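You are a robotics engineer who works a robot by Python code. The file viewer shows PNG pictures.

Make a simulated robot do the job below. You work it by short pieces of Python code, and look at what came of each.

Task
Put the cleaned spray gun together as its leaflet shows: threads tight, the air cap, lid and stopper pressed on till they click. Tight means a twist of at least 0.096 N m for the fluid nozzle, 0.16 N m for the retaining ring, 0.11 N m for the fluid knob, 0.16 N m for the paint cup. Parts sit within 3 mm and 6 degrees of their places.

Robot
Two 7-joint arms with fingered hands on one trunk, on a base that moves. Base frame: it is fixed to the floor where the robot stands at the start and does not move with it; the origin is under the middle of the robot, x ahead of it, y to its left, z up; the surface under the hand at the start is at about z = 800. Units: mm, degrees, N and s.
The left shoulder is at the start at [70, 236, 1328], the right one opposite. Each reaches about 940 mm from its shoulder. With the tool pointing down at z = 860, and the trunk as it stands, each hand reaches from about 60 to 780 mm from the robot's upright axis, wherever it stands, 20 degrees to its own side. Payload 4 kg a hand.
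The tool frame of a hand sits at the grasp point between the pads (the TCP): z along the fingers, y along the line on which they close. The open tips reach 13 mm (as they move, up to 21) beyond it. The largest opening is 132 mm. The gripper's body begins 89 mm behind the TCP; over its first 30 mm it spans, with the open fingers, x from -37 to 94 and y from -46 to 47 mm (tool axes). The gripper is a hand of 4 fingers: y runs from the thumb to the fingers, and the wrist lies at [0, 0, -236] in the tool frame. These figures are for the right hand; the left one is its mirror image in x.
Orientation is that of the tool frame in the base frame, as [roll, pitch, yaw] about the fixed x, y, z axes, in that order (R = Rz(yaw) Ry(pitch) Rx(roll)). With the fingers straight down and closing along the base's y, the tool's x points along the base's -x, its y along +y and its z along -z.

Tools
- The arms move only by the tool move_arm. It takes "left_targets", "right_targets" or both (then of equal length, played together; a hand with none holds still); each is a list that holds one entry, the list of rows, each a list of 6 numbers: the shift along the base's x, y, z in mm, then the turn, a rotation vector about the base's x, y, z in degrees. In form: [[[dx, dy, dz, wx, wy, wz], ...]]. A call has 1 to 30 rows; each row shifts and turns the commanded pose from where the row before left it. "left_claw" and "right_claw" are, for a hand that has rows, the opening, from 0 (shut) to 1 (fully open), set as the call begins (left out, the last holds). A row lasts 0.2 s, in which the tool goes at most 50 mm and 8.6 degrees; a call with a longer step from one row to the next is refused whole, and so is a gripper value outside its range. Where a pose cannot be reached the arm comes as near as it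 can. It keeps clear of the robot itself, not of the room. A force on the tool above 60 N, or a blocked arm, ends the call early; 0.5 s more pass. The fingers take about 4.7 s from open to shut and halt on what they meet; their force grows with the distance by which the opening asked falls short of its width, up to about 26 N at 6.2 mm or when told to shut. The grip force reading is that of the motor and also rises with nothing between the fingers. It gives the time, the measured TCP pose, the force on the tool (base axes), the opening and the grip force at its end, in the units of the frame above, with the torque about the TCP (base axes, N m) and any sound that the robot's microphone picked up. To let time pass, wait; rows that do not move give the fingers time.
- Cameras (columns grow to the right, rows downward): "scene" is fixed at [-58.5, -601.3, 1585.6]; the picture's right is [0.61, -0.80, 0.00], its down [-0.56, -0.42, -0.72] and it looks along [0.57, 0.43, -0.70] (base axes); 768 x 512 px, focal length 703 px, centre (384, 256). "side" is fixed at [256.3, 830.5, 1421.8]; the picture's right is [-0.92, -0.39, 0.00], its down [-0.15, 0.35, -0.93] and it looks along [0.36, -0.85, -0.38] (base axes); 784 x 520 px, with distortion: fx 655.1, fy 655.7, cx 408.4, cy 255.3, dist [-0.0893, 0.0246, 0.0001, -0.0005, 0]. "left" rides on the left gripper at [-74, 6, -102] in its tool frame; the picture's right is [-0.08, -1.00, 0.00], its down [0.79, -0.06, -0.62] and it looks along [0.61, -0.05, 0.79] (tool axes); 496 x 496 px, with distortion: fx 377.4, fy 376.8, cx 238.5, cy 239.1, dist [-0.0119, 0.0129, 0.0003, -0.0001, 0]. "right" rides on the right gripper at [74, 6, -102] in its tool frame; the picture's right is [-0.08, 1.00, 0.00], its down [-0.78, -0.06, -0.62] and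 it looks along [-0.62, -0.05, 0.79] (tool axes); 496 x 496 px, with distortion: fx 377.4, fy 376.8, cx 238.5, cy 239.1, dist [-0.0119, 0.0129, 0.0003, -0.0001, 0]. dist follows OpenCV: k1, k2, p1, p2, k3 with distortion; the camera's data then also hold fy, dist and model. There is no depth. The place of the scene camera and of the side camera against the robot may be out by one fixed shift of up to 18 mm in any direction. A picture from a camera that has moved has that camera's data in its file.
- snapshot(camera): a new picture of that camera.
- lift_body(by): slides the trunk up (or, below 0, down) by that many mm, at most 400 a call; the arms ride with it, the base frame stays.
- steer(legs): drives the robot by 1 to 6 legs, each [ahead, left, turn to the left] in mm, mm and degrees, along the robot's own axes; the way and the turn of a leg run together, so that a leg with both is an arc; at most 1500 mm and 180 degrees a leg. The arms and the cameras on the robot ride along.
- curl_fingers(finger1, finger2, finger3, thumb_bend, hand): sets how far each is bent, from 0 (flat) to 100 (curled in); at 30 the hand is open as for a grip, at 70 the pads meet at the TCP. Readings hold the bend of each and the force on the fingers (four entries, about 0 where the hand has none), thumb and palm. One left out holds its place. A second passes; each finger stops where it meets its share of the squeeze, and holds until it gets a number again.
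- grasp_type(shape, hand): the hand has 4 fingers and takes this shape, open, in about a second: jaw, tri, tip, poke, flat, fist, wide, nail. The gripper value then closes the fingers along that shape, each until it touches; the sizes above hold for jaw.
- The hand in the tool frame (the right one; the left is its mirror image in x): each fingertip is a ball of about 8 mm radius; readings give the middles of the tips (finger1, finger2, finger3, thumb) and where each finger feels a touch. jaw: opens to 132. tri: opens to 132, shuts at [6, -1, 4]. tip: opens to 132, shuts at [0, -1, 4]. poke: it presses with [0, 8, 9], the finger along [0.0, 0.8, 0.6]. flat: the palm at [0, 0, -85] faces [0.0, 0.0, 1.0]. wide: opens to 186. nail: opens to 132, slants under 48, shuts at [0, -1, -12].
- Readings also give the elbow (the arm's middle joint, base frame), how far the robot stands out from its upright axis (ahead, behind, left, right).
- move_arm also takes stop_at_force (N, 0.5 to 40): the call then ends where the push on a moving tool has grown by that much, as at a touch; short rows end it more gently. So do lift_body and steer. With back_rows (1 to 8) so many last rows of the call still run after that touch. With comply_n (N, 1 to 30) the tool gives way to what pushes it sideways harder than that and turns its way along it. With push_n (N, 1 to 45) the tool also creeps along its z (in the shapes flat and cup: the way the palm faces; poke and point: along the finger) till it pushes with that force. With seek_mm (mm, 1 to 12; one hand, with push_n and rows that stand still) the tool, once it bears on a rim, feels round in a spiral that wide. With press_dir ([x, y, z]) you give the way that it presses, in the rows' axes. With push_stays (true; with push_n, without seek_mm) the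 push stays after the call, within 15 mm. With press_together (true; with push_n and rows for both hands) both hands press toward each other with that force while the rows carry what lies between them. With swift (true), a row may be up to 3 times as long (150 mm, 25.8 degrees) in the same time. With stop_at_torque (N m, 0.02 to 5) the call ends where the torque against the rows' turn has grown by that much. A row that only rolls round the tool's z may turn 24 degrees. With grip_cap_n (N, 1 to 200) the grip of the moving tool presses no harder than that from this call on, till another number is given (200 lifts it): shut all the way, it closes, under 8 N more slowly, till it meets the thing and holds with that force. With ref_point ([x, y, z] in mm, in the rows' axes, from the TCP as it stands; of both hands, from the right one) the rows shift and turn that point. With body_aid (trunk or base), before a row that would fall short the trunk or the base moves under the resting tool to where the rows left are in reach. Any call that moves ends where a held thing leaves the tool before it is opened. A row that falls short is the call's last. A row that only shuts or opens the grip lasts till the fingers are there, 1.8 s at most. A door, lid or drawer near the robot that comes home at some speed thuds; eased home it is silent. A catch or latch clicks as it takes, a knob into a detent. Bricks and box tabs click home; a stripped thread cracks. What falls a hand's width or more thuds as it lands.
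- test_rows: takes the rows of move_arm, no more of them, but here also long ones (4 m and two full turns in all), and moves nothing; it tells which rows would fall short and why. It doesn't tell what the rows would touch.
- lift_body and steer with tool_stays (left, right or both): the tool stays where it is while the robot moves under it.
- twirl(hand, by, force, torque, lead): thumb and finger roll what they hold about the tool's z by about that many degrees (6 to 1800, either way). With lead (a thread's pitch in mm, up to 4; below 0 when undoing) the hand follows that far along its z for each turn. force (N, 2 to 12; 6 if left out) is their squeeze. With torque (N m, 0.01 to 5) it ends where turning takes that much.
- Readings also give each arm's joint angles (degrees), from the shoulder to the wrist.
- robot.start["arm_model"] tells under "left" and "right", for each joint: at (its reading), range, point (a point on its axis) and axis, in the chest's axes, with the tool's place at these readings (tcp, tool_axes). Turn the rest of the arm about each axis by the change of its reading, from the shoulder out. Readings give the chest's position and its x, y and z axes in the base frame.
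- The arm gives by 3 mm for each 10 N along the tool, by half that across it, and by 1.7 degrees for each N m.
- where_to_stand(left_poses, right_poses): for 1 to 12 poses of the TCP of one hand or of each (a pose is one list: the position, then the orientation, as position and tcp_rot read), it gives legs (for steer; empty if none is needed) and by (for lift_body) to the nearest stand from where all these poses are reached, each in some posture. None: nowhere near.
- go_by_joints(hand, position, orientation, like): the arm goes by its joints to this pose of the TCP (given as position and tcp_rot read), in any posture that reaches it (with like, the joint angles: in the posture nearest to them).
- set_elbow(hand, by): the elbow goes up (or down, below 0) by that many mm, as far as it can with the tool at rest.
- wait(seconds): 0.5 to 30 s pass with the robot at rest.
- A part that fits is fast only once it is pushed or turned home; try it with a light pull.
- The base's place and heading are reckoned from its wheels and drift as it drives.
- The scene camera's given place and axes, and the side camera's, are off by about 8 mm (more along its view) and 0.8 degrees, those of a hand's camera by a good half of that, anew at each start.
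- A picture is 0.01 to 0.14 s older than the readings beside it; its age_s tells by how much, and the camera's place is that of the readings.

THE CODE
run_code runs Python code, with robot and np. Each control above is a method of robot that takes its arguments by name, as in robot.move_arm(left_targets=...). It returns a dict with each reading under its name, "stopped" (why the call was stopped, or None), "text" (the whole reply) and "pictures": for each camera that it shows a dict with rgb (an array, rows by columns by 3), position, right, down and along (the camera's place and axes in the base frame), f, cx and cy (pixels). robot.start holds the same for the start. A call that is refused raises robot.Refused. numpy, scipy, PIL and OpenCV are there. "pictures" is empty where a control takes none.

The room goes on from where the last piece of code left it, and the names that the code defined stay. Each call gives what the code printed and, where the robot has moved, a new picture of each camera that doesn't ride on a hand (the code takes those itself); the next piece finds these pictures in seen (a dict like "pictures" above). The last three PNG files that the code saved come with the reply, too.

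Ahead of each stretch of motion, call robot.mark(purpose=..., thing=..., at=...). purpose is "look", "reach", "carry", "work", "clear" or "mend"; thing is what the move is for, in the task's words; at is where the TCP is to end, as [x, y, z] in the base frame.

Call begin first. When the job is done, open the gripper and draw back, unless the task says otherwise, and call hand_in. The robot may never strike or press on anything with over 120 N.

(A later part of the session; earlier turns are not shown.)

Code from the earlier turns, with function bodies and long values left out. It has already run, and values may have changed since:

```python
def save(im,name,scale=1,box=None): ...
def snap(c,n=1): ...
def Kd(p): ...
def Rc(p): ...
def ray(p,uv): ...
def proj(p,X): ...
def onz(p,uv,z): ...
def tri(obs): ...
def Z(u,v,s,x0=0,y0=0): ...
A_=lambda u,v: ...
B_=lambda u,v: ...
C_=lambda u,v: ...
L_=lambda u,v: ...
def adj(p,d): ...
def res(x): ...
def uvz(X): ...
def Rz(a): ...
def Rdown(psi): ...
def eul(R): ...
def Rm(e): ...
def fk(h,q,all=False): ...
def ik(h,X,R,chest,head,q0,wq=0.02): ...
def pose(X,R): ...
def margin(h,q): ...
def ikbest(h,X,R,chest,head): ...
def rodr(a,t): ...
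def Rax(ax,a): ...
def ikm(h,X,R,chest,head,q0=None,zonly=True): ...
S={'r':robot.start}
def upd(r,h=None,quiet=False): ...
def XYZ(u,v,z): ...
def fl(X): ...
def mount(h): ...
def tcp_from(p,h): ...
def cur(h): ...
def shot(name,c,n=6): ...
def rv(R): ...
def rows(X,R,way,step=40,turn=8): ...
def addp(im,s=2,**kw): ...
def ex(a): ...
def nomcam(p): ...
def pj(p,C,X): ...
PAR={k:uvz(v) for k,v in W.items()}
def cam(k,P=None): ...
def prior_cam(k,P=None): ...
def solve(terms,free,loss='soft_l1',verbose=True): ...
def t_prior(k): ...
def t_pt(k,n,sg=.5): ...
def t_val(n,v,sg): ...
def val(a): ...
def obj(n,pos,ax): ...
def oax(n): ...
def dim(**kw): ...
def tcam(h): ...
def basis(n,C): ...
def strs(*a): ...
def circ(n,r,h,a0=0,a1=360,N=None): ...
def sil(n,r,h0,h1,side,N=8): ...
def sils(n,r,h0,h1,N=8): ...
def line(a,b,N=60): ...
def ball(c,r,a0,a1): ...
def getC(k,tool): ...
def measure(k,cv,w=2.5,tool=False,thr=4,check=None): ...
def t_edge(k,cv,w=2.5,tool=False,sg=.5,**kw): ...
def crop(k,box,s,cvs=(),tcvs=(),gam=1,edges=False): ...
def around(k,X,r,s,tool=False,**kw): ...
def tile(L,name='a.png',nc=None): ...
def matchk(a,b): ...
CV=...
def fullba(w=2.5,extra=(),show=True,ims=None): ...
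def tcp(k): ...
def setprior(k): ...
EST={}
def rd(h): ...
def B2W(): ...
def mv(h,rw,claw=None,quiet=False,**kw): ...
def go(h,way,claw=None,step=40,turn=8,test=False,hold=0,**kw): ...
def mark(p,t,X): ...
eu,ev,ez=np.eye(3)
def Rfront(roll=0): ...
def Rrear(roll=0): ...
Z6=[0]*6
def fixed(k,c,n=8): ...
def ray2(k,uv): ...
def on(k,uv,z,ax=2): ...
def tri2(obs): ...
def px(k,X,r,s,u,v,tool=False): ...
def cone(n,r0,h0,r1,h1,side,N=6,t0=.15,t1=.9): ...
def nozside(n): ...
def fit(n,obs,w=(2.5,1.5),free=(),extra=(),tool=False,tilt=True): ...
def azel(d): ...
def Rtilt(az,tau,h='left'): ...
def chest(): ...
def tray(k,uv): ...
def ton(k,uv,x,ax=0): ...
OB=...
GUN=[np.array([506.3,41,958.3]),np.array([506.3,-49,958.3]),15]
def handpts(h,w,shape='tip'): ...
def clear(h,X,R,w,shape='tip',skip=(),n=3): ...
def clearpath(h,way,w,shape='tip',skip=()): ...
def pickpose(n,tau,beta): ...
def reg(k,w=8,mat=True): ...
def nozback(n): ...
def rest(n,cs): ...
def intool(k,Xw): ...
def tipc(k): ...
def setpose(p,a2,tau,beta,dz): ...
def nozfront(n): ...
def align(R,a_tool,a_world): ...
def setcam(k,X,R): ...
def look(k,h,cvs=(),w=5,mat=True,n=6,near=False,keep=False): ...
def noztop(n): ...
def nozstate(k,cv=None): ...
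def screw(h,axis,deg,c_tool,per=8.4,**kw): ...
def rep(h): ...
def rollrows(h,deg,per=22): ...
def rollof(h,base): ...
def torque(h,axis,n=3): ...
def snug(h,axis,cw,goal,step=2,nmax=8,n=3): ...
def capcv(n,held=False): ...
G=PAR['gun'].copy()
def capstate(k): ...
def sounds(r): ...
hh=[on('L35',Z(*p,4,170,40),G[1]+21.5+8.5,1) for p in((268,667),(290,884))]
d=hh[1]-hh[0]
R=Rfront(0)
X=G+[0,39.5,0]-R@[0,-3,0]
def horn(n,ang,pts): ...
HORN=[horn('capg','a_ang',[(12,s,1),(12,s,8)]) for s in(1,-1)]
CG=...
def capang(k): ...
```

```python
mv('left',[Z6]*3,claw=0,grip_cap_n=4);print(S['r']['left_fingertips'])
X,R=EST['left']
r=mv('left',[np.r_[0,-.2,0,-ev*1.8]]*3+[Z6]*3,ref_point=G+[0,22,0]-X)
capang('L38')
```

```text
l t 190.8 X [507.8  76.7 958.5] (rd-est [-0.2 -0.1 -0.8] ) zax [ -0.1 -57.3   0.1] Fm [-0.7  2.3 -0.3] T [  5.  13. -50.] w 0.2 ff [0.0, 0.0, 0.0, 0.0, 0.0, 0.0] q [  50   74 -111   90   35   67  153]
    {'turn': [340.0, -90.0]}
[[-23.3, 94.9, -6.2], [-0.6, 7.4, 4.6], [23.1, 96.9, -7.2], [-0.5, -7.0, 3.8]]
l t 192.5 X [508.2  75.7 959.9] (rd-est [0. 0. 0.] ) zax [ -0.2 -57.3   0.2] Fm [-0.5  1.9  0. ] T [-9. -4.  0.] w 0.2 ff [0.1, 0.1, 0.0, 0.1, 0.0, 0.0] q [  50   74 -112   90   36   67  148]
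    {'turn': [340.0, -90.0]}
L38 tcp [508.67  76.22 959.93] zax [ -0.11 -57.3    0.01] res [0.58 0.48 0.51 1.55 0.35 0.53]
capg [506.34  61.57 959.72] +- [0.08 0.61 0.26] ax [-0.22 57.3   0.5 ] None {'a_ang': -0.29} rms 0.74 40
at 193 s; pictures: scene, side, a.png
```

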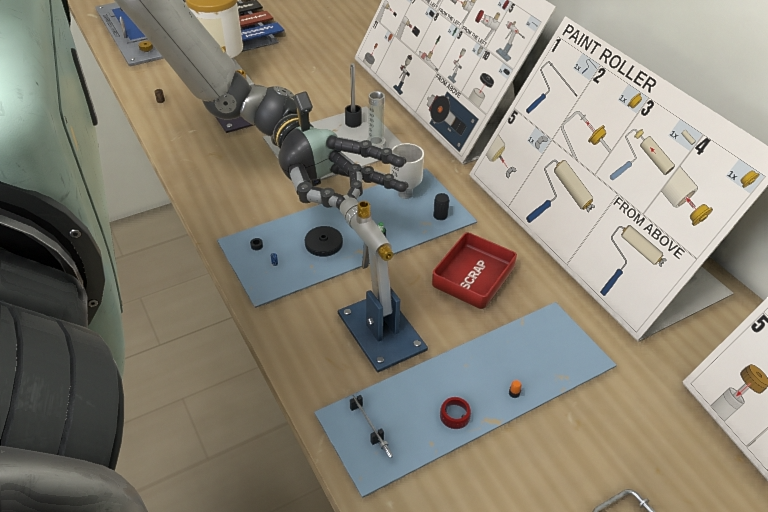

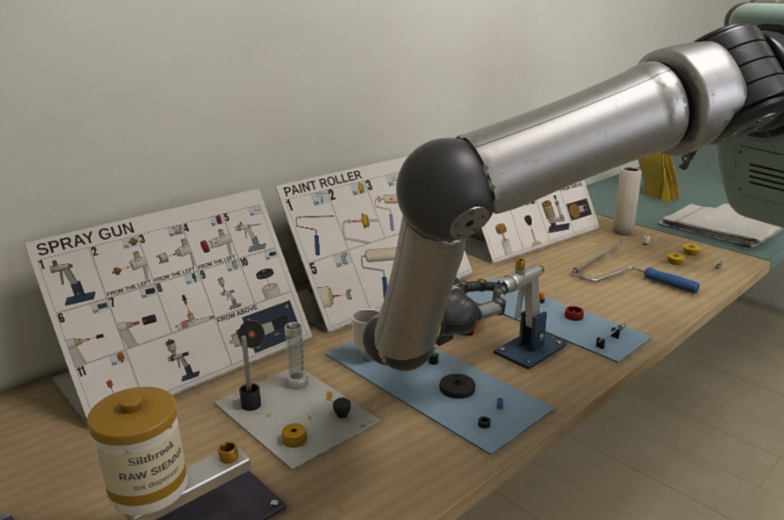

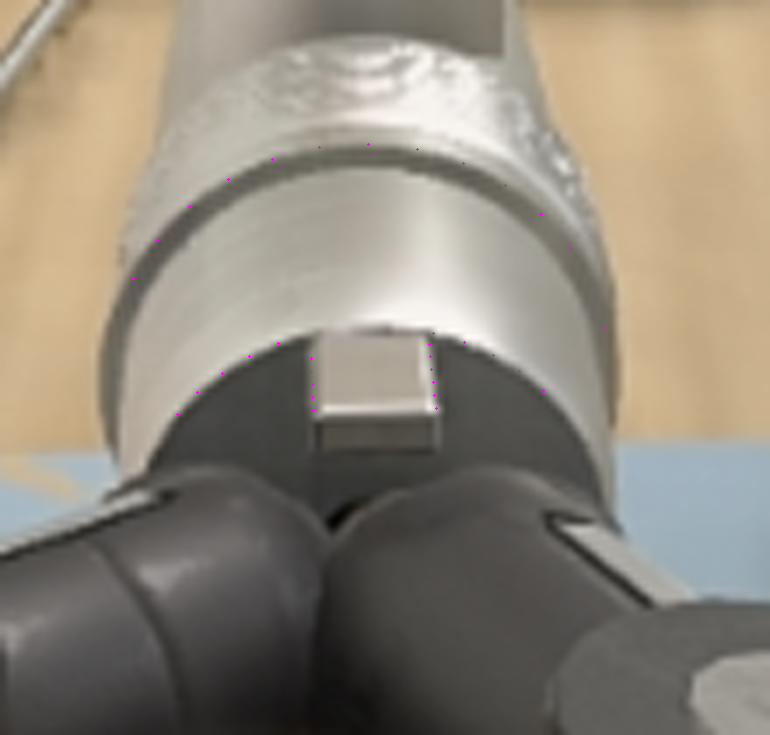

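```python
for i,f in enumerate((10,16,23)):
    r=mv('left',[[-.6*(i==0),0,0,0,0,0]]+[Z6]*6,push_n=f)
    if sounds(r) or r['stopped']: break
capang('L39')
```

```text
l t 194.1 X [507.1  74.4 960. ] (rd-est [0. 0. 0.] ) zax [ -0.1 -57.3   0.1] Fm [-0.8  8.4  1.5] T [-31.  -3. -90.] w 0.2 ff [0.0, 0.0, 0.1, 0.1, 0.0, 0.0] q [  51   74 -112   91   35   66  147]
    {'turn': [340.0, -30.0], 'heard': 'snap'}
L39 tcp [507.84  74.79 959.73] zax [ -0.15 -57.3   -0.02] res [ 1.22  0.3  -0.12  0.99  0.6   0.04]
capg [505.91  60.2  959.76] +- [0.08 0.6  0.25] ax [-0.22 57.3   0.5 ] None {'a_ang': -0.75} rms 0.76 42
at 194 s; pictures: scene, side, a.png
```

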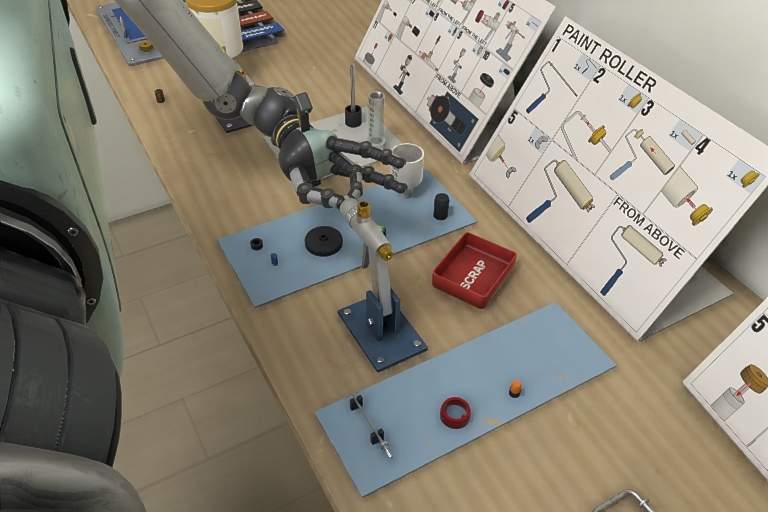

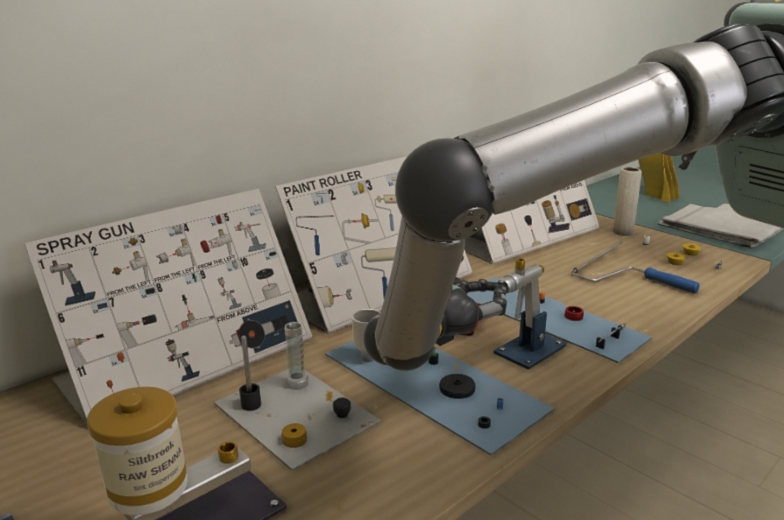

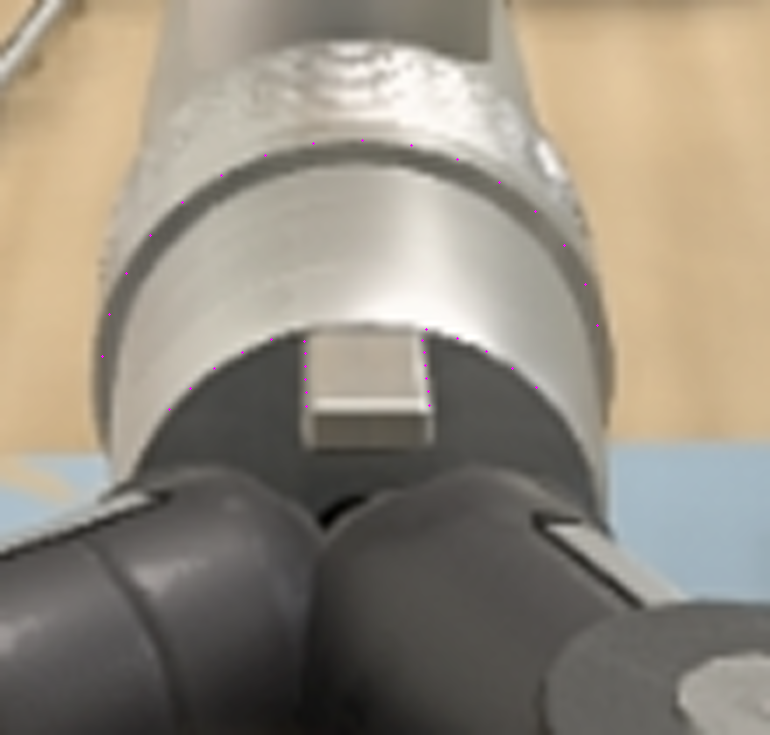

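```python
GUN[0][1]=71
X0,R0_=EST['left'];A=PAR['ring'].copy();print(A)
mark('reach','retaining ring',A+[0,0,1])
way=[(X0+[0,28,3],R0_,15),([530,95,1045],Rtilt(255,30)),([535,-60,1045],Rdown(215)),([A[0],A[1]+15,1000],Rdown(200)),(A+[0,0,42],Rdown(200),35)]
EST['left']=(X0+[0,25,3],R0_);print(clearpath('left',way[1:],55));EST['left']=(X0,R0_)
go('left',way+[(A,Rdown(200))],test=True)
```

```text
[ 519.79 -202.09  818.11]
[(23.0, 'gun'), (31.8, 'ring'), (33.9, 'stand'), (43.7, 'table')]
28 every row is in reach
left fingertips at the last pose, as now bent (base frame): [[364.0, -483.0, 820.0], [392.0, -406.0, 813.0], [410.0, -487.0, 820.0], [393.0, -392.0, 815.0]]
at 194 s; pictures: scene, side
```

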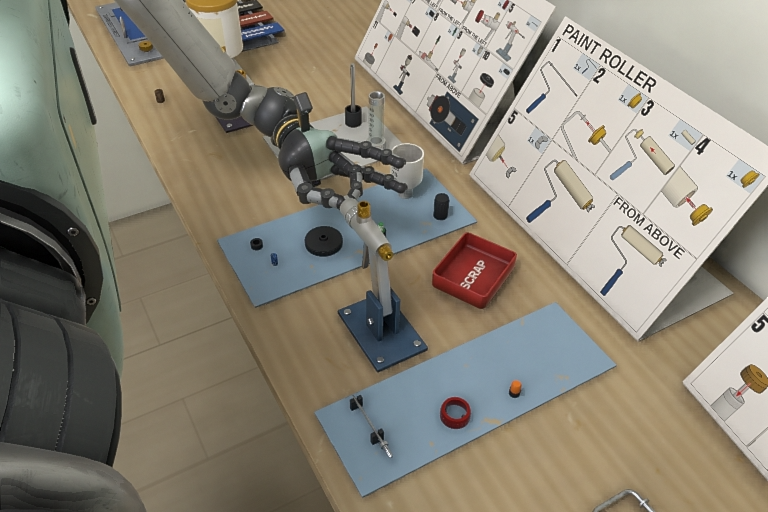

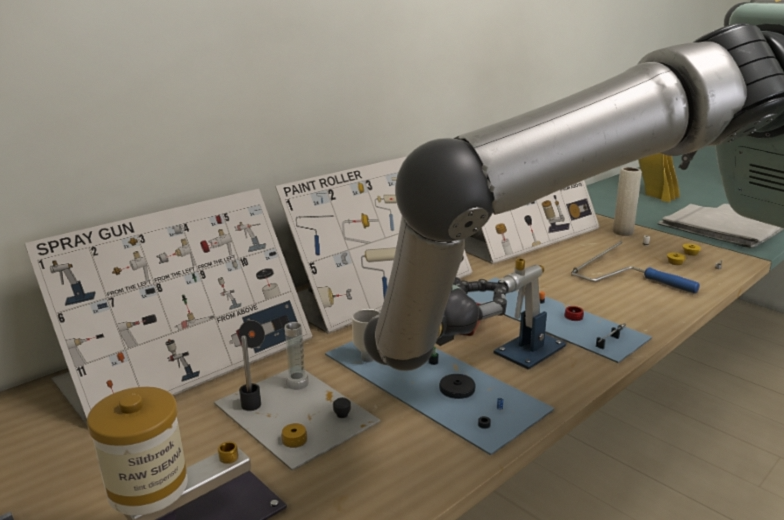

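```python
go('left',way[:1],quiet=True);shot('t17','left')
go('left',way[1:],claw=0.40,turn=8.5,step=45)
look('L40','left',[],w=8,keep=True)
obj('rng',A,[0,0,1]);dim(r_ro=18.6,r_ri=13.7,r_h=-14)
def ringcv(n,held=False): return [circ(n,'r_ri',0,-70,70),circ(n,'r_ri',0,110,250)]+([circ(n,'r_ro',0,125,235),circ(n,'r_rb','r_h',-50,50)] if held else [circ(n,'r_ro',0,100,260),circ(n,'r_rb','r_h',-70,70)])
dim(r_rb=18.8);RG=ringcv('rng')
tile([around('L40',A-[0,0,5],55,7,cvs=RG,gam=.7),crop('t17',[190,60,310,215],5)])
```

```text
l t 200.8 X [ 517.7 -201.1  860.1] (rd-est [-2.1  1.  -0. ] ) zax [  0.   -0.4 -57.3] F [ 1.2  0.6 -0.7] T [30. 57. 30.] w 52.1 ff [0.1, 0.0, 0.0, 0.0, 0.0, 0.0] q [  92    4 -121   96  -58   -2  119]
    {'turn': [300.0, -60.0]}
L40 tcp [ 517.56 -202.07  859.71] zax [ -0.    -0.48 -57.3 ] res [-0.1  -1.23 -0.48 -0.81 -0.07  0.68]
at 201 s; pictures: scene, side, a.png
```

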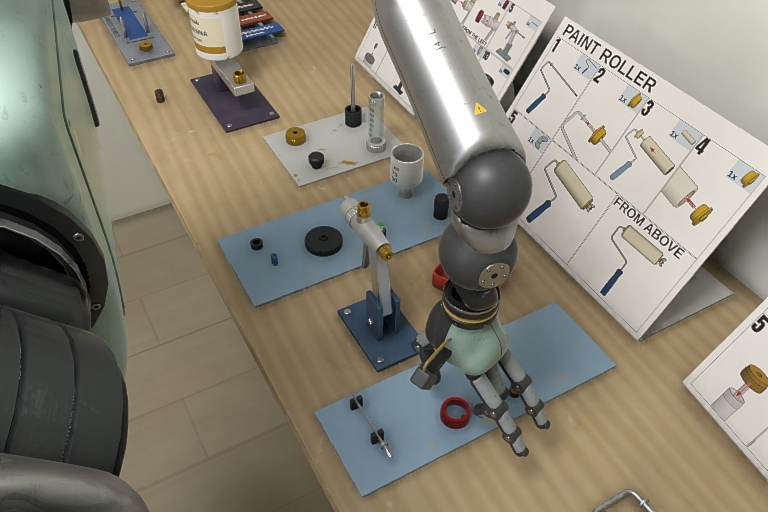

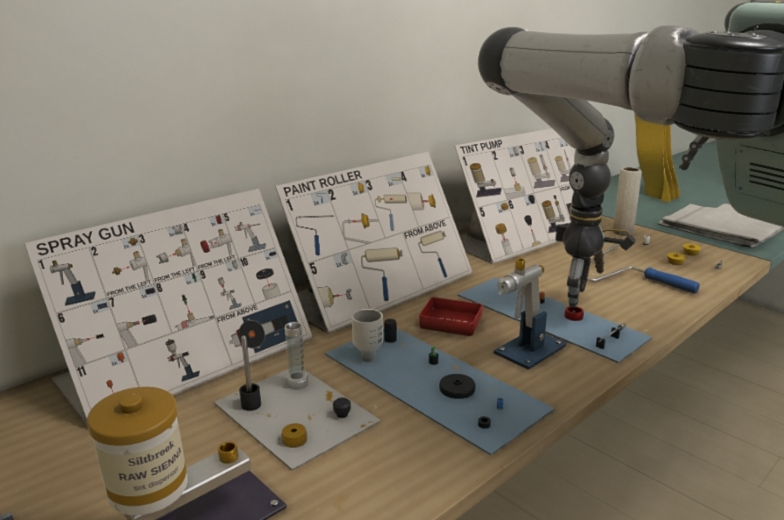

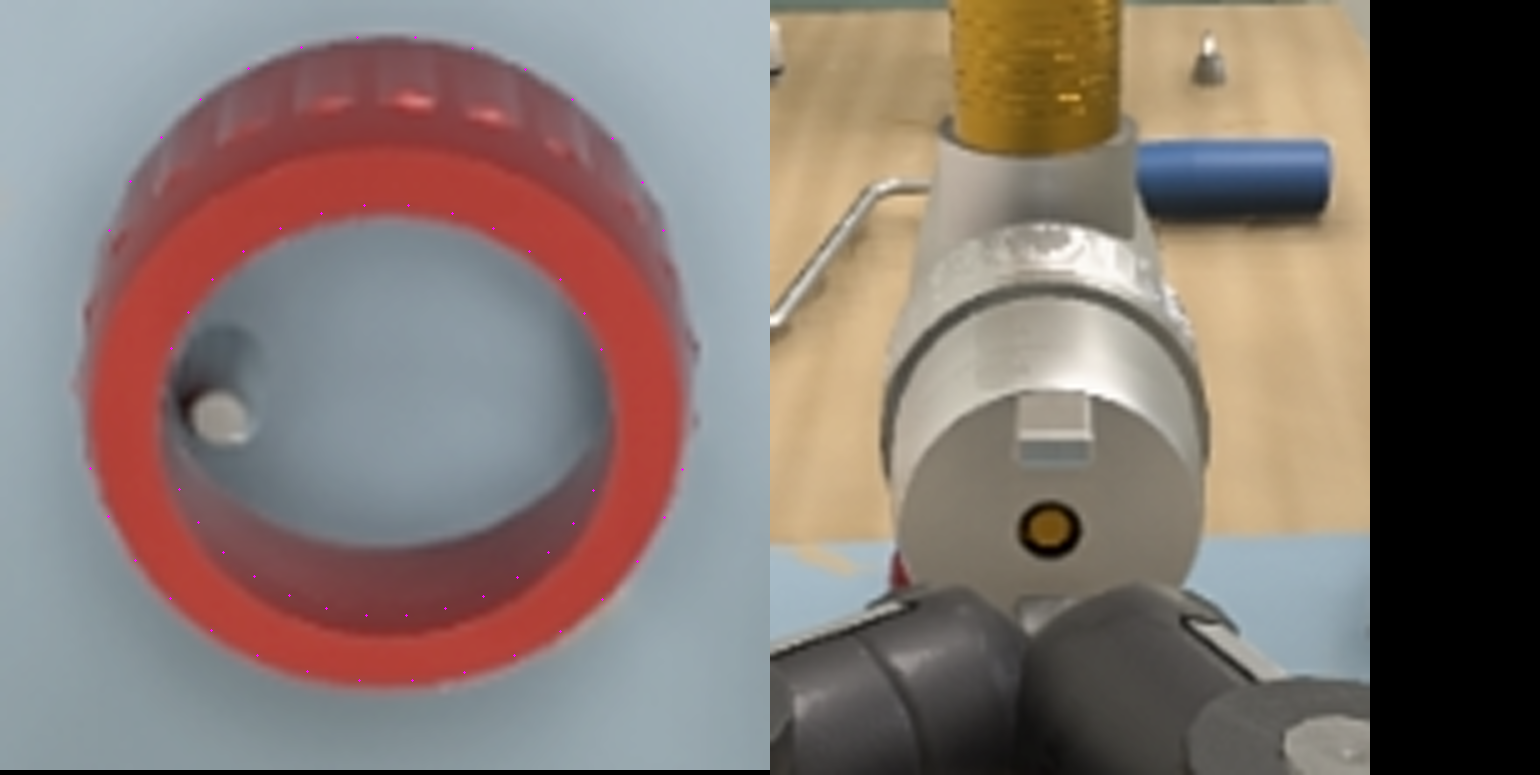

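```python
dim(r_ri=14.1,r_ro=18.7)
fit('rng',[('L40',RG),('R1',RG[:3]),('L1',RG[:3]),('L2',RG[1:3])],w=(3,2,1.5),free=['r_ro','r_ri','r_rb','r_h'],tilt=False,extra=[(lambda:(PAR['rng'][2]+PAR['r_h']-803.4)/.2,['rng','r_h'],0),(lambda:(PAR['r_rb']-PAR['r_ro']-.2)/.2,['r_rb','r_ro'],0)])
R=Rdown(200);X=np.r_[PAR['rng'][:2],819.6]-R@[0,-.9,0]
go('left',[(X+[0,0,16],R,15),(X,R,6)],hold=2)
look('L41','left',RG,near=True);print(X,intool('L41',PAR['rng']))
tile([crop('L41',[120,110,370,290],4,cvs=RG,tcvs=tipc('L41'))])
```

```text
rng [ 519.8  -202.02  820.12] +- [0.05 0.05 0.14] ax [ 0.   0.  57.3] None {'r_ro': 17.92, 'r_ri': 13.83, 'r_rb': 18.53, 'r_h': -16.77} rms 0.49 170
l t 202.2 X [ 520.6 -200.5  818.4] (rd-est [ 0.5  2.3 -1.2] ) zax [  0.1   0.3 -57.3] Fm [-0.1  0.  -0.2] T [ 22.  -1. -10.] w 52.1 ff [0.1, 0.0, 0.0, 0.1, 0.1, 0.0] q [  88    2 -125   90  -56   -2  117]
    {'turn': [300.0, -70.0]}
L41 tcp [ 521.84 -201.13  818.78] zax [  0.08   0.28 -57.3 ] res [ 2.08 -0.76  0.74 -0.54  0.71  0.5 ]
[ 520.11 -202.87  819.6 ] [-2.22  0.14 -1.35]
at 202 s; pictures: scene, side, a.png
```

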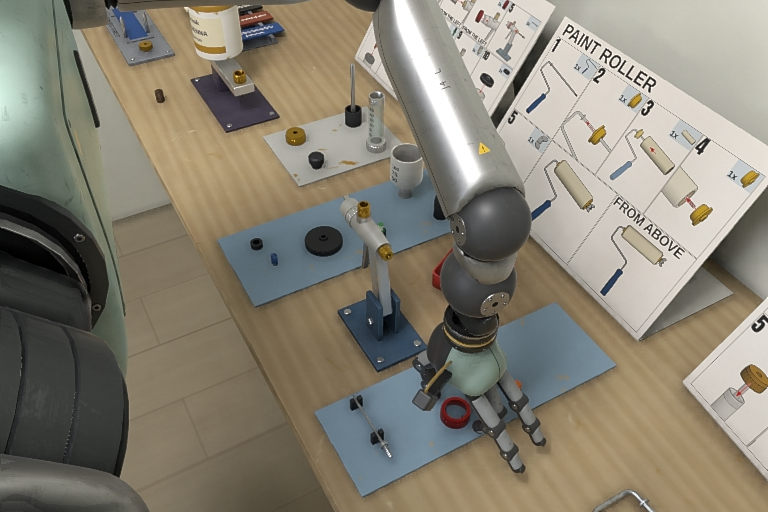

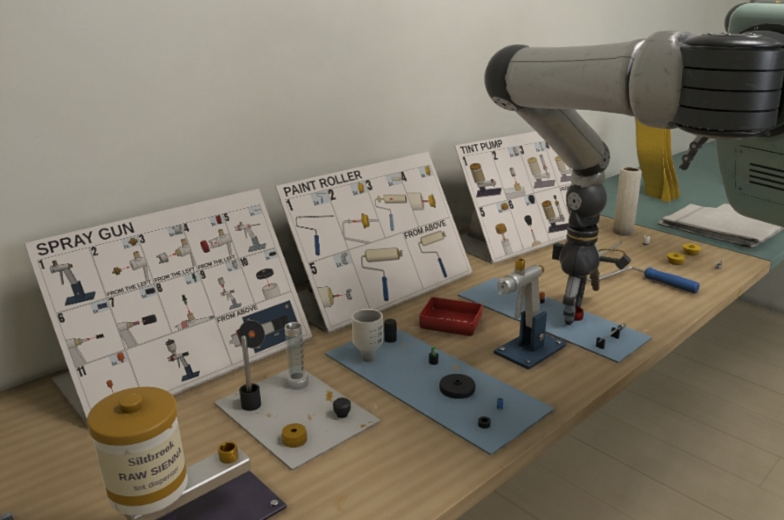

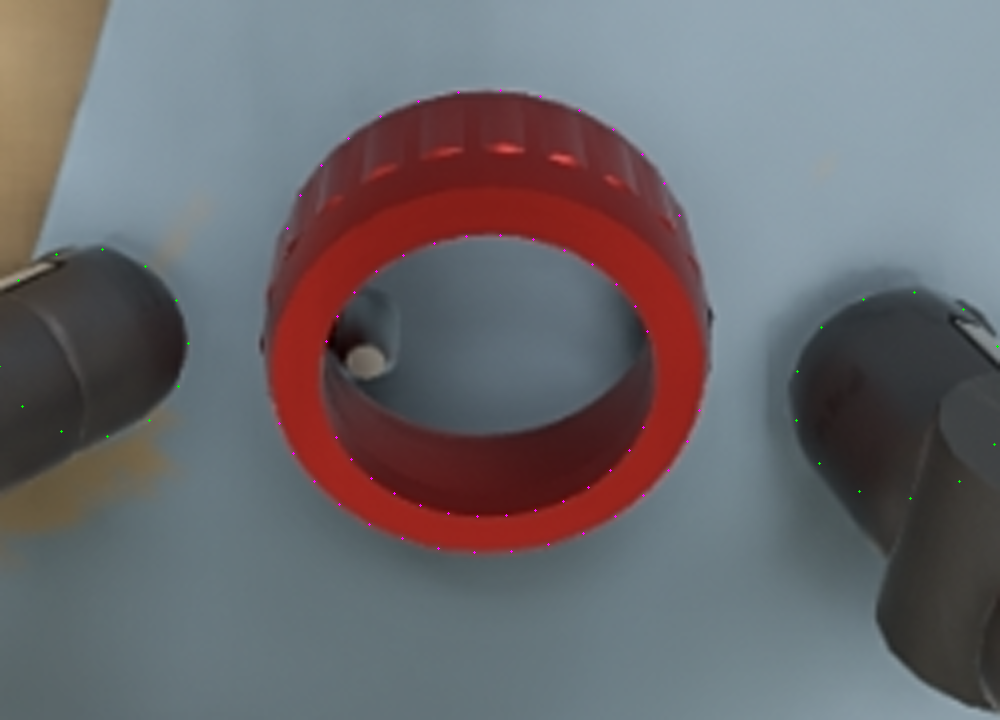

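```python
X,R=EST['left'];go('left',[(X+R@[-2.1,.9,-.8],R)],claw=0.33,hold=2,quiet=True)
look('L42','left',RG,near=True);c=intool('L42',PAR['rng']);print(c)
if abs(c[0])<.8:
    mv('left',[Z6]*8,claw=0,grip_cap_n=5);shot('t18','left')
    mark('carry','retaining ring',G+[0,8,0])
    mv('left',[[0,0,4,0,0,0]]*4);shot('t19','left')
    obj('hr',c,[0,0,-1]);HR=ringcv('hr',True)
    fit('hr',[('t19',HR)],w=(4,2,1.5),tool=True)
    tile([crop(k,[160,120,330,280],4,gam=.9,tcvs=HR) for k in('t18','t19')])
```

```text
L42 tcp [ 519.8  -202.84  819.82] zax [  0.09   0.26 -57.3 ] res [ 0.87  0.74 -0.26 -0.5   0.82  0.62]
[ 0.29 -0.76 -0.29]
l t 205.6 X [ 519.5 -203.2  820.3] (rd-est [-0.3 -0.4  0.4] ) zax [  0.1   0.2 -57.3] Fm [0.1 0.2 0. ] T [  4.  -9. -10.] w 32.4 ff [0.0, 4.3, 0.0, 0.0, 4.5, 0.0] q [  88    2 -124   91  -56   -2  117]
    {'left_touch': [None, [-0.2, 18.4, 5.5], None, [-0.1, -18.7, 4.4]], 'turn': [300.0, -70.0]}
l t 207.0 X [ 520.  -202.3  837.1] (rd-est [0.2 0.5 1.3] ) zax [  0.2   0.2 -57.3] F [ 0.1 -0.8  0.1] T [ -8.  18. -10.] w 32.5 ff [0.1, 4.2, 0.0, 0.0, 4.2, 0.1] q [  90    3 -123   93  -57   -2  118]
    {'left_touch': [None, [0.1, 18.3, 4.5], None, [-0.3, -18.5, 4.2]], 'turn': [300.0, -60.0]}
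hr [ 0.24 -0.36 -0.06] +- [0.12 0.06 0.2 ] ax [  0.11  -0.38 -57.3 ] [0.27 0.39] {} rms 0.3 53
at 207 s; pictures: scene, side, a.png
```

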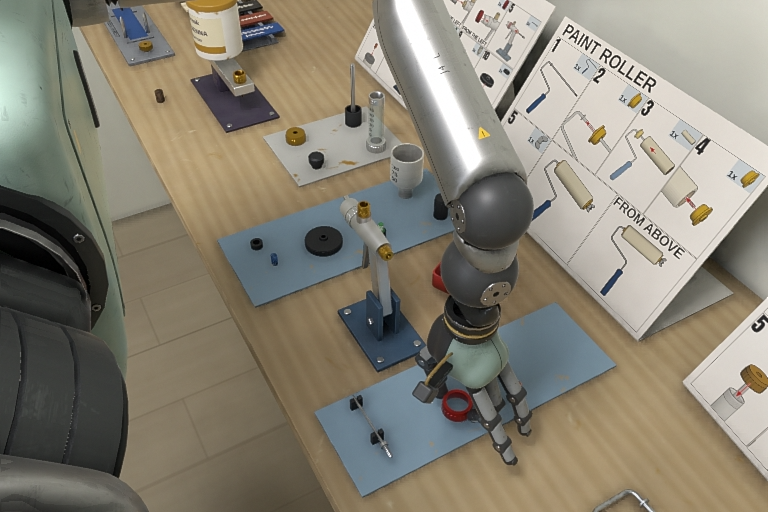

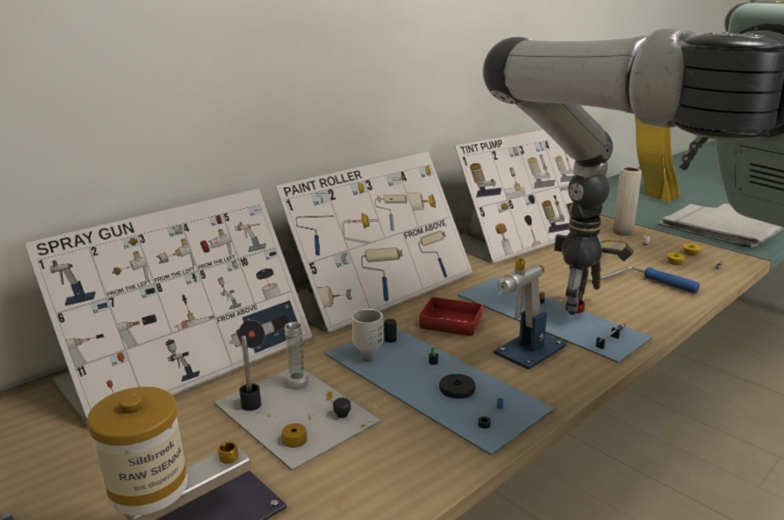

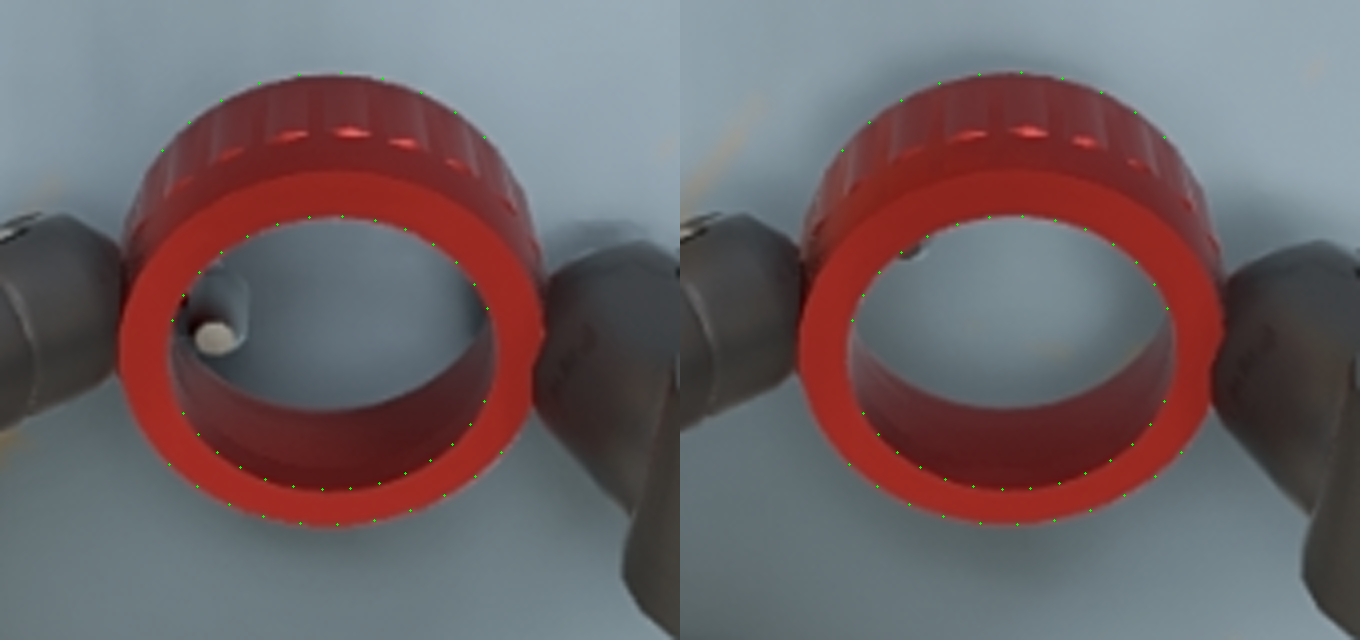

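```python
X0,R0_=EST['left'];OB['ring']=[(520,-214,3,800,815)]
way=[(X0+[0,5,140],R0_),([535,-80,1050],Rdown(220)),([530,100,1045],Rtilt(260,35)),(G+[0,85,0],Rfront(-10)),(G+[0,56,0],Rfront(-10),15)]
print(clearpath('left',way,37))
go('left',way,hold=1,step=45)
PAR['capg']=G+[0,20.1,0];PAR['capg_t']=np.zeros(2)
GC=sils('inl','i_ro',-2,-15,6)+[circ('gun','g_ro','g_ht',-50,50),circ('capg','a_rf','a_hf',-80,80)]
look('L43','left',GC+[circ('capg','a_r',0,18,70,5),circ('capg','a_r',0,-70,-18,5)],w=7)
fit('hr',[('L43',HR[1:])],w=(4,2,1.5),tool=True,extra=[(lambda:(PAR['hr'][2:]+.15)/.3,['hr'],0)])
tile([crop('L43',[160,20,330,280],4,gam=.9,tcvs=HR,cvs=CV['L43'])])
```

```text
[(15.2, 'gun'), (18.9, 'ring'), (27.1, 'table'), (36.6, 'stand')]
l t 213.3 X [506.7  95.  960.6] (rd-est [ 0.8 -1.3  0.9] ) zax [ -0.1 -57.3   0. ] F [-0.   0.5 -0.6] T [  8. -18.  10.] w 32.4 ff [0.1, 4.4, 0.1, 0.0, 4.3, 0.0] q [  45   76 -105   89   34   70  163]
    {'left_touch': [None, [0.9, 18.6, 4.8], None, [0.5, -18.8, 3.9]], 'turn': [360.0, -80.0]}
L43 tcp [506.33  95.5  960.28] zax [ -0.2  -57.3   -0.07] res [-0.51  0.61 -0.3   0.56  0.24 -0.04]
hr [ 0.55 -0.28 -0.26] +- [0.22 0.24 0.18] ax [  1.44  -0.24 -57.28] [1.12 1.33] {} rms 0.46 37
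at 213 s; pictures: scene, side, a.png
```

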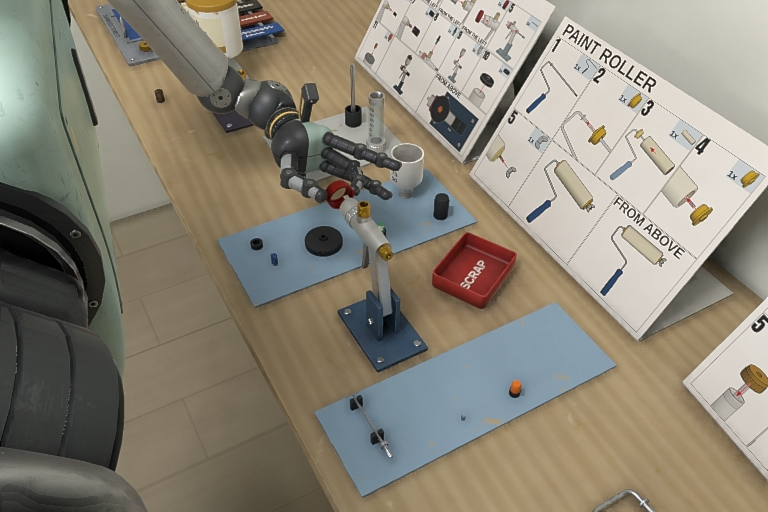

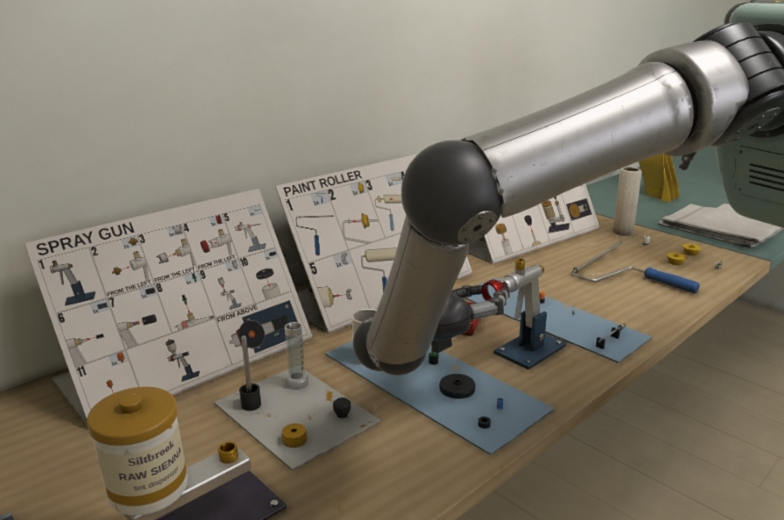

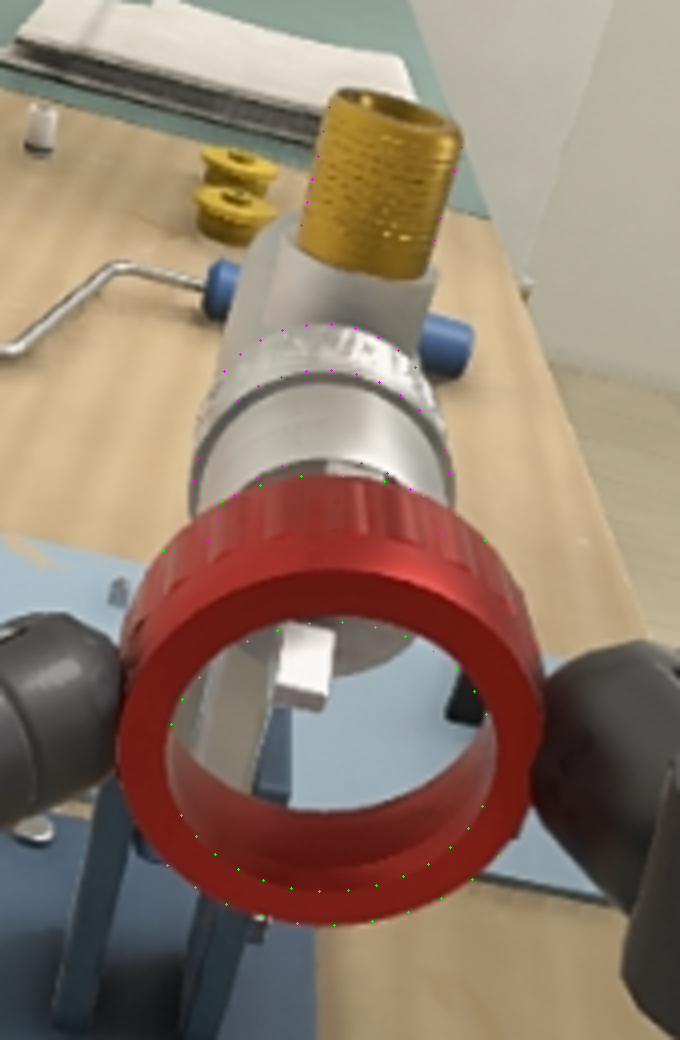

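```python
PAR['hr']=np.array([.25,-.35,-.1]);PAR['hr_t']=np.zeros(2)
R=Rfront(-10);X=G+[0,35,0]-R@PAR['hr']
go('left',[(X,R,4)],hold=1,stop_at_force=3.5)
GC2=sils('inl','i_ro',-2,-15,6)+[circ('gun','g_ro','g_ht',-50,50),circ('inl','i_ri',0)]
def ringstate(k,cv):
    look(k,'left',cv,near=True)
    fit('hr',[(k,HR)],w=(4,2,1.5),tool=True,extra=[(lambda:(PAR['hr'][:1]-.25)/.3,['hr'],0)])
    Xc,Rc2=tcp(k);print('ring top - face',Xc+Rc2@PAR['hr']-G)
    tile([crop(k,[160,40,330,300],4,gam=.9,tcvs=HR,cvs=CV[k])])
ringstate('L44',GC+[circ('inl','i_ri',0),circ('capg','a_r',0,110,160,5),circ('capg','a_r',0,200,250,5)])
```

```text
l t 214.9 X [505.9  74.1 960.1] (rd-est [-0.4 -1.1  0.2] ) zax [ -0.  -57.3   0.1] F [-0.   0.1 -0.8] T [ 26. -10.  10.] w 32.4 ff [0.1, 4.5, 0.1, 0.1, 4.3, 0.0] q [  47   75 -106   91   30   67  160]
    {'left_touch': [None, [-0.4, 18.1, 4.6], None, [0.0, -19.7, 4.2]], 'turn': [350.0, -70.0]}
L44 tcp [506.01  74.3  959.8 ] zax [ -0.09 -57.3    0.01] res [ 0.17  0.19 -0.27  0.39 -0.64 -0.4 ]
hr [ 0.18 -0.28 -0.24] +- [0.12 0.06 0.19] ax [ -0.36  -0.11 -57.3 ] [0.28 0.4 ] {} rms 0.59 55
ring top - face [-0.19 34.21 -0.05]
at 215 s; pictures: scene, side, a.png
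```

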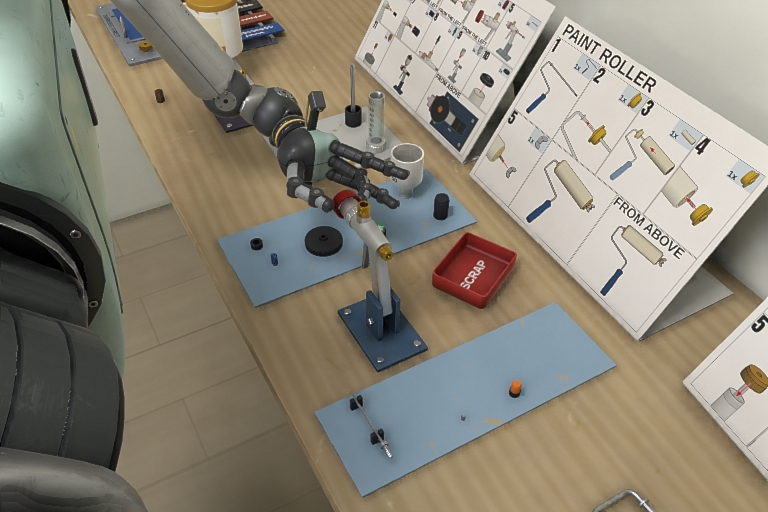

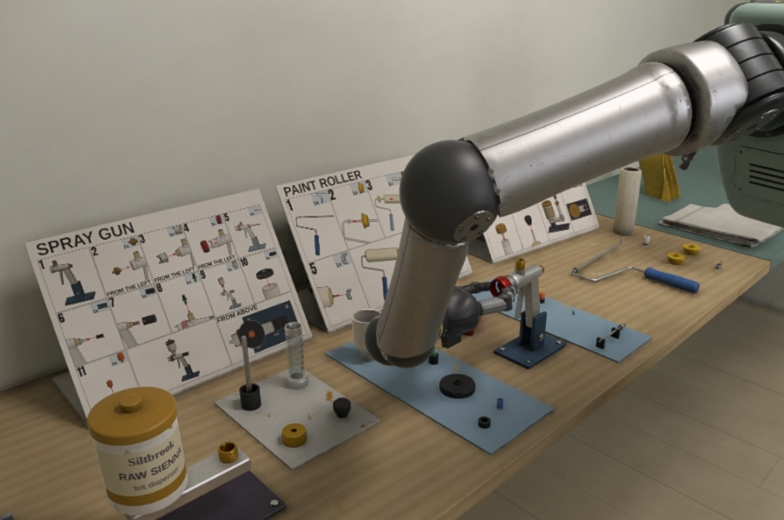

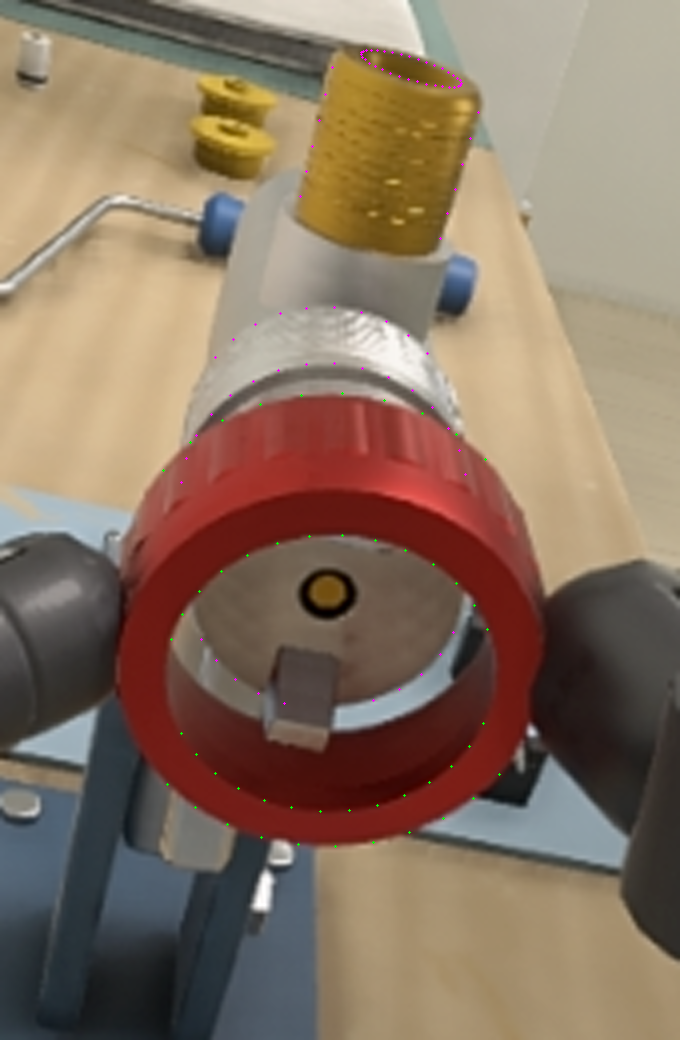

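```python
mark('work','retaining ring',G+[0,5,0])
mv('left',[[.05,-2,0,0,0,0]]*6+[[0,-1.2,0,0,0,0]]*13+[Z6]*3,stop_at_force=3)
dim(a_ang=-.7)
CT=[circ('capg','a_rh',0),circ('capg','a_r',0,25,155),circ('capg','a_r',0,205,335)]
ringstate('L45',GC2[:2]+GC2[3:]+CT)
```

```text
l t 219.0 X [505.8  50.1 960.9] (rd-est [0. 0. 0.] ) zax [ -0.  -57.3   0.1] F [0.6 0.7 1.3] T [ 0.  0. 20.] w 31.8 ff [0.0, 4.6, 0.0, 0.1, 4.5, 0.0] q [  48   74 -107   94   27   64  157]
  STOP stopped in row 18 (left hand): the force on the tool changed by as much as was asked; the commanded pose now lies on the row's line, as far along as the tool got {'left_touch': [None, [0.3, 18.2, 5.0], None, [-0.3, -17.7, 3.7]], 'turn': [350.0, -20.0]}
L45 tcp [506.2   51.31 960.33] zax [ -0.13 -57.3   -0.01] res [ 0.67  1.66 -0.65  0.55 -0.07 -0.34]
hr [ 0.1  -0.22 -0.21] +- [0.15 0.07 0.29] ax [  0.01  -0.26 -57.3 ] [0.3  0.47] {} rms 0.57 36
ring top - face [ 0.07 11.19  0.55]
at 219 s; pictures: scene, side, a.png
```

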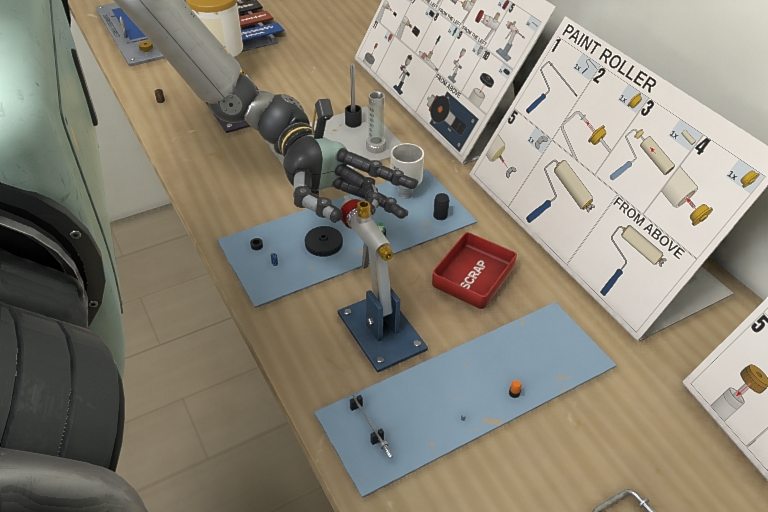

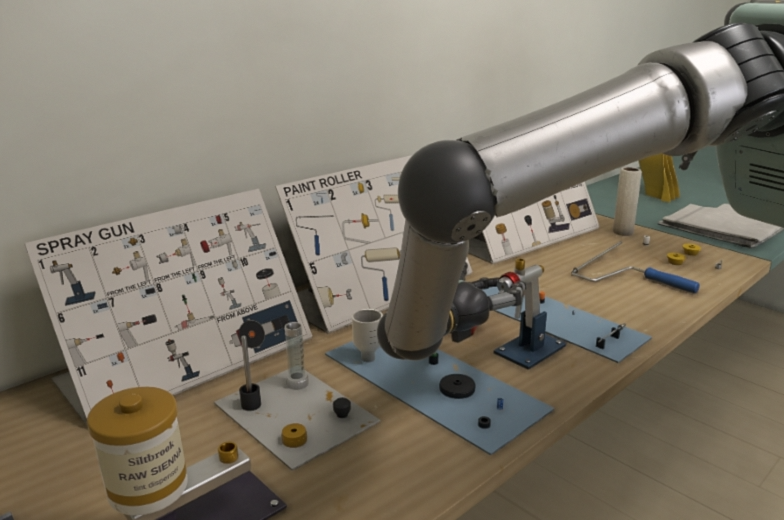

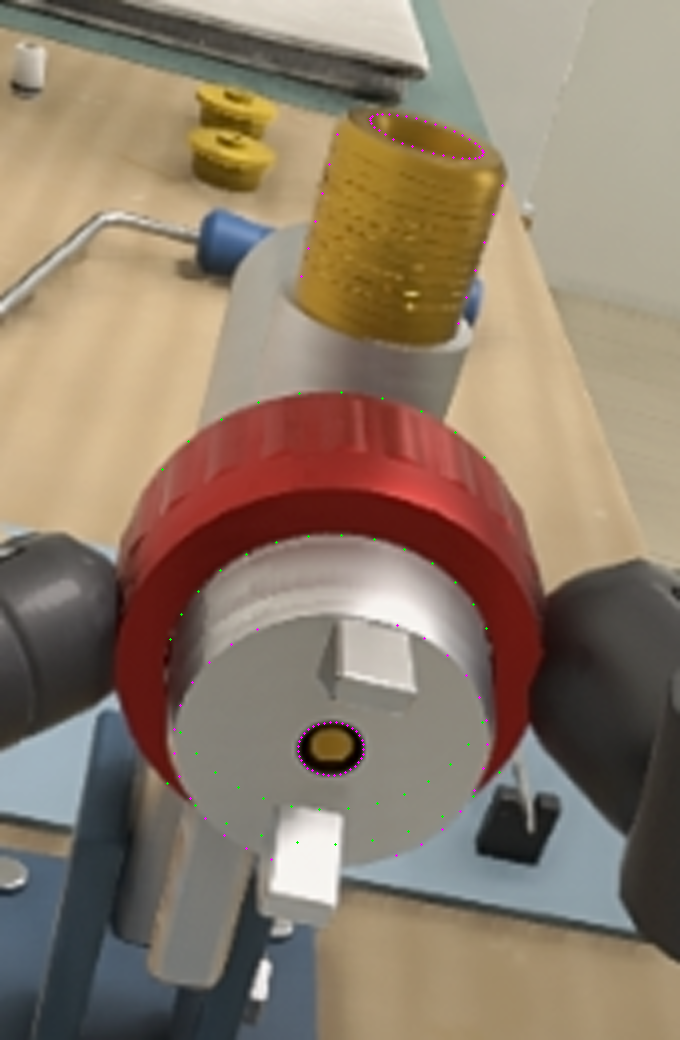

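```python
def turn(h,axis,deg,per=12,lead=0,hold=2,**kw):
    n=int(np.ceil(abs(deg)/per));a=np.array(axis,float)
    return mv(h,[np.r_[a*lead*deg/360/n,a*deg/n]]*n+[Z6]*min(hold,30-n),**kw)
turn('left',-ev,330,push_n=2,stop_at_torque=0.15)
HR=[circ('hr','r_ri',0,-60,60),circ('hr','r_ro',0,-60,60),circ('hr','r_rb','r_h',-55,55)]
print(rollof('left',Rfront(0)));ringstate('L46',GC2[:2]+CT)
```

```text
l t 225.2 X [506.8  49.  960.3] (rd-est [0. 0. 0.] ) zax [  0.2 -57.3  -0. ] Fm [ 0.   2.1 -0.6] T [ 5. 13. 30.] w 32.0 ff [0.0, 5.2, 0.0, 0.1, 4.4, 0.0] q [  72   64 -148   89   64   56 -153]
    {'left_touch': [None, [-0.1, 17.0, 4.6], None, [-0.1, -18.4, 3.6]], 'turn': [20.0, -360.0]}
-40.2
L46 tcp [506.11  48.95 959.78] zax [  0.2  -57.3   -0.07] res [-0.84 -0.13 -0.75 -0.2  -0.43 -0.82]
hr [ 0.28 -0.16 -0.42] +- [0.26 0.07 0.58] ax [  0.37  -0.27 -57.3 ] [0.33 0.46] {} rms 0.43 41
ring top - face [-0.09  9.04 -0.04]
at 225 s; pictures: scene, side, a.png
```

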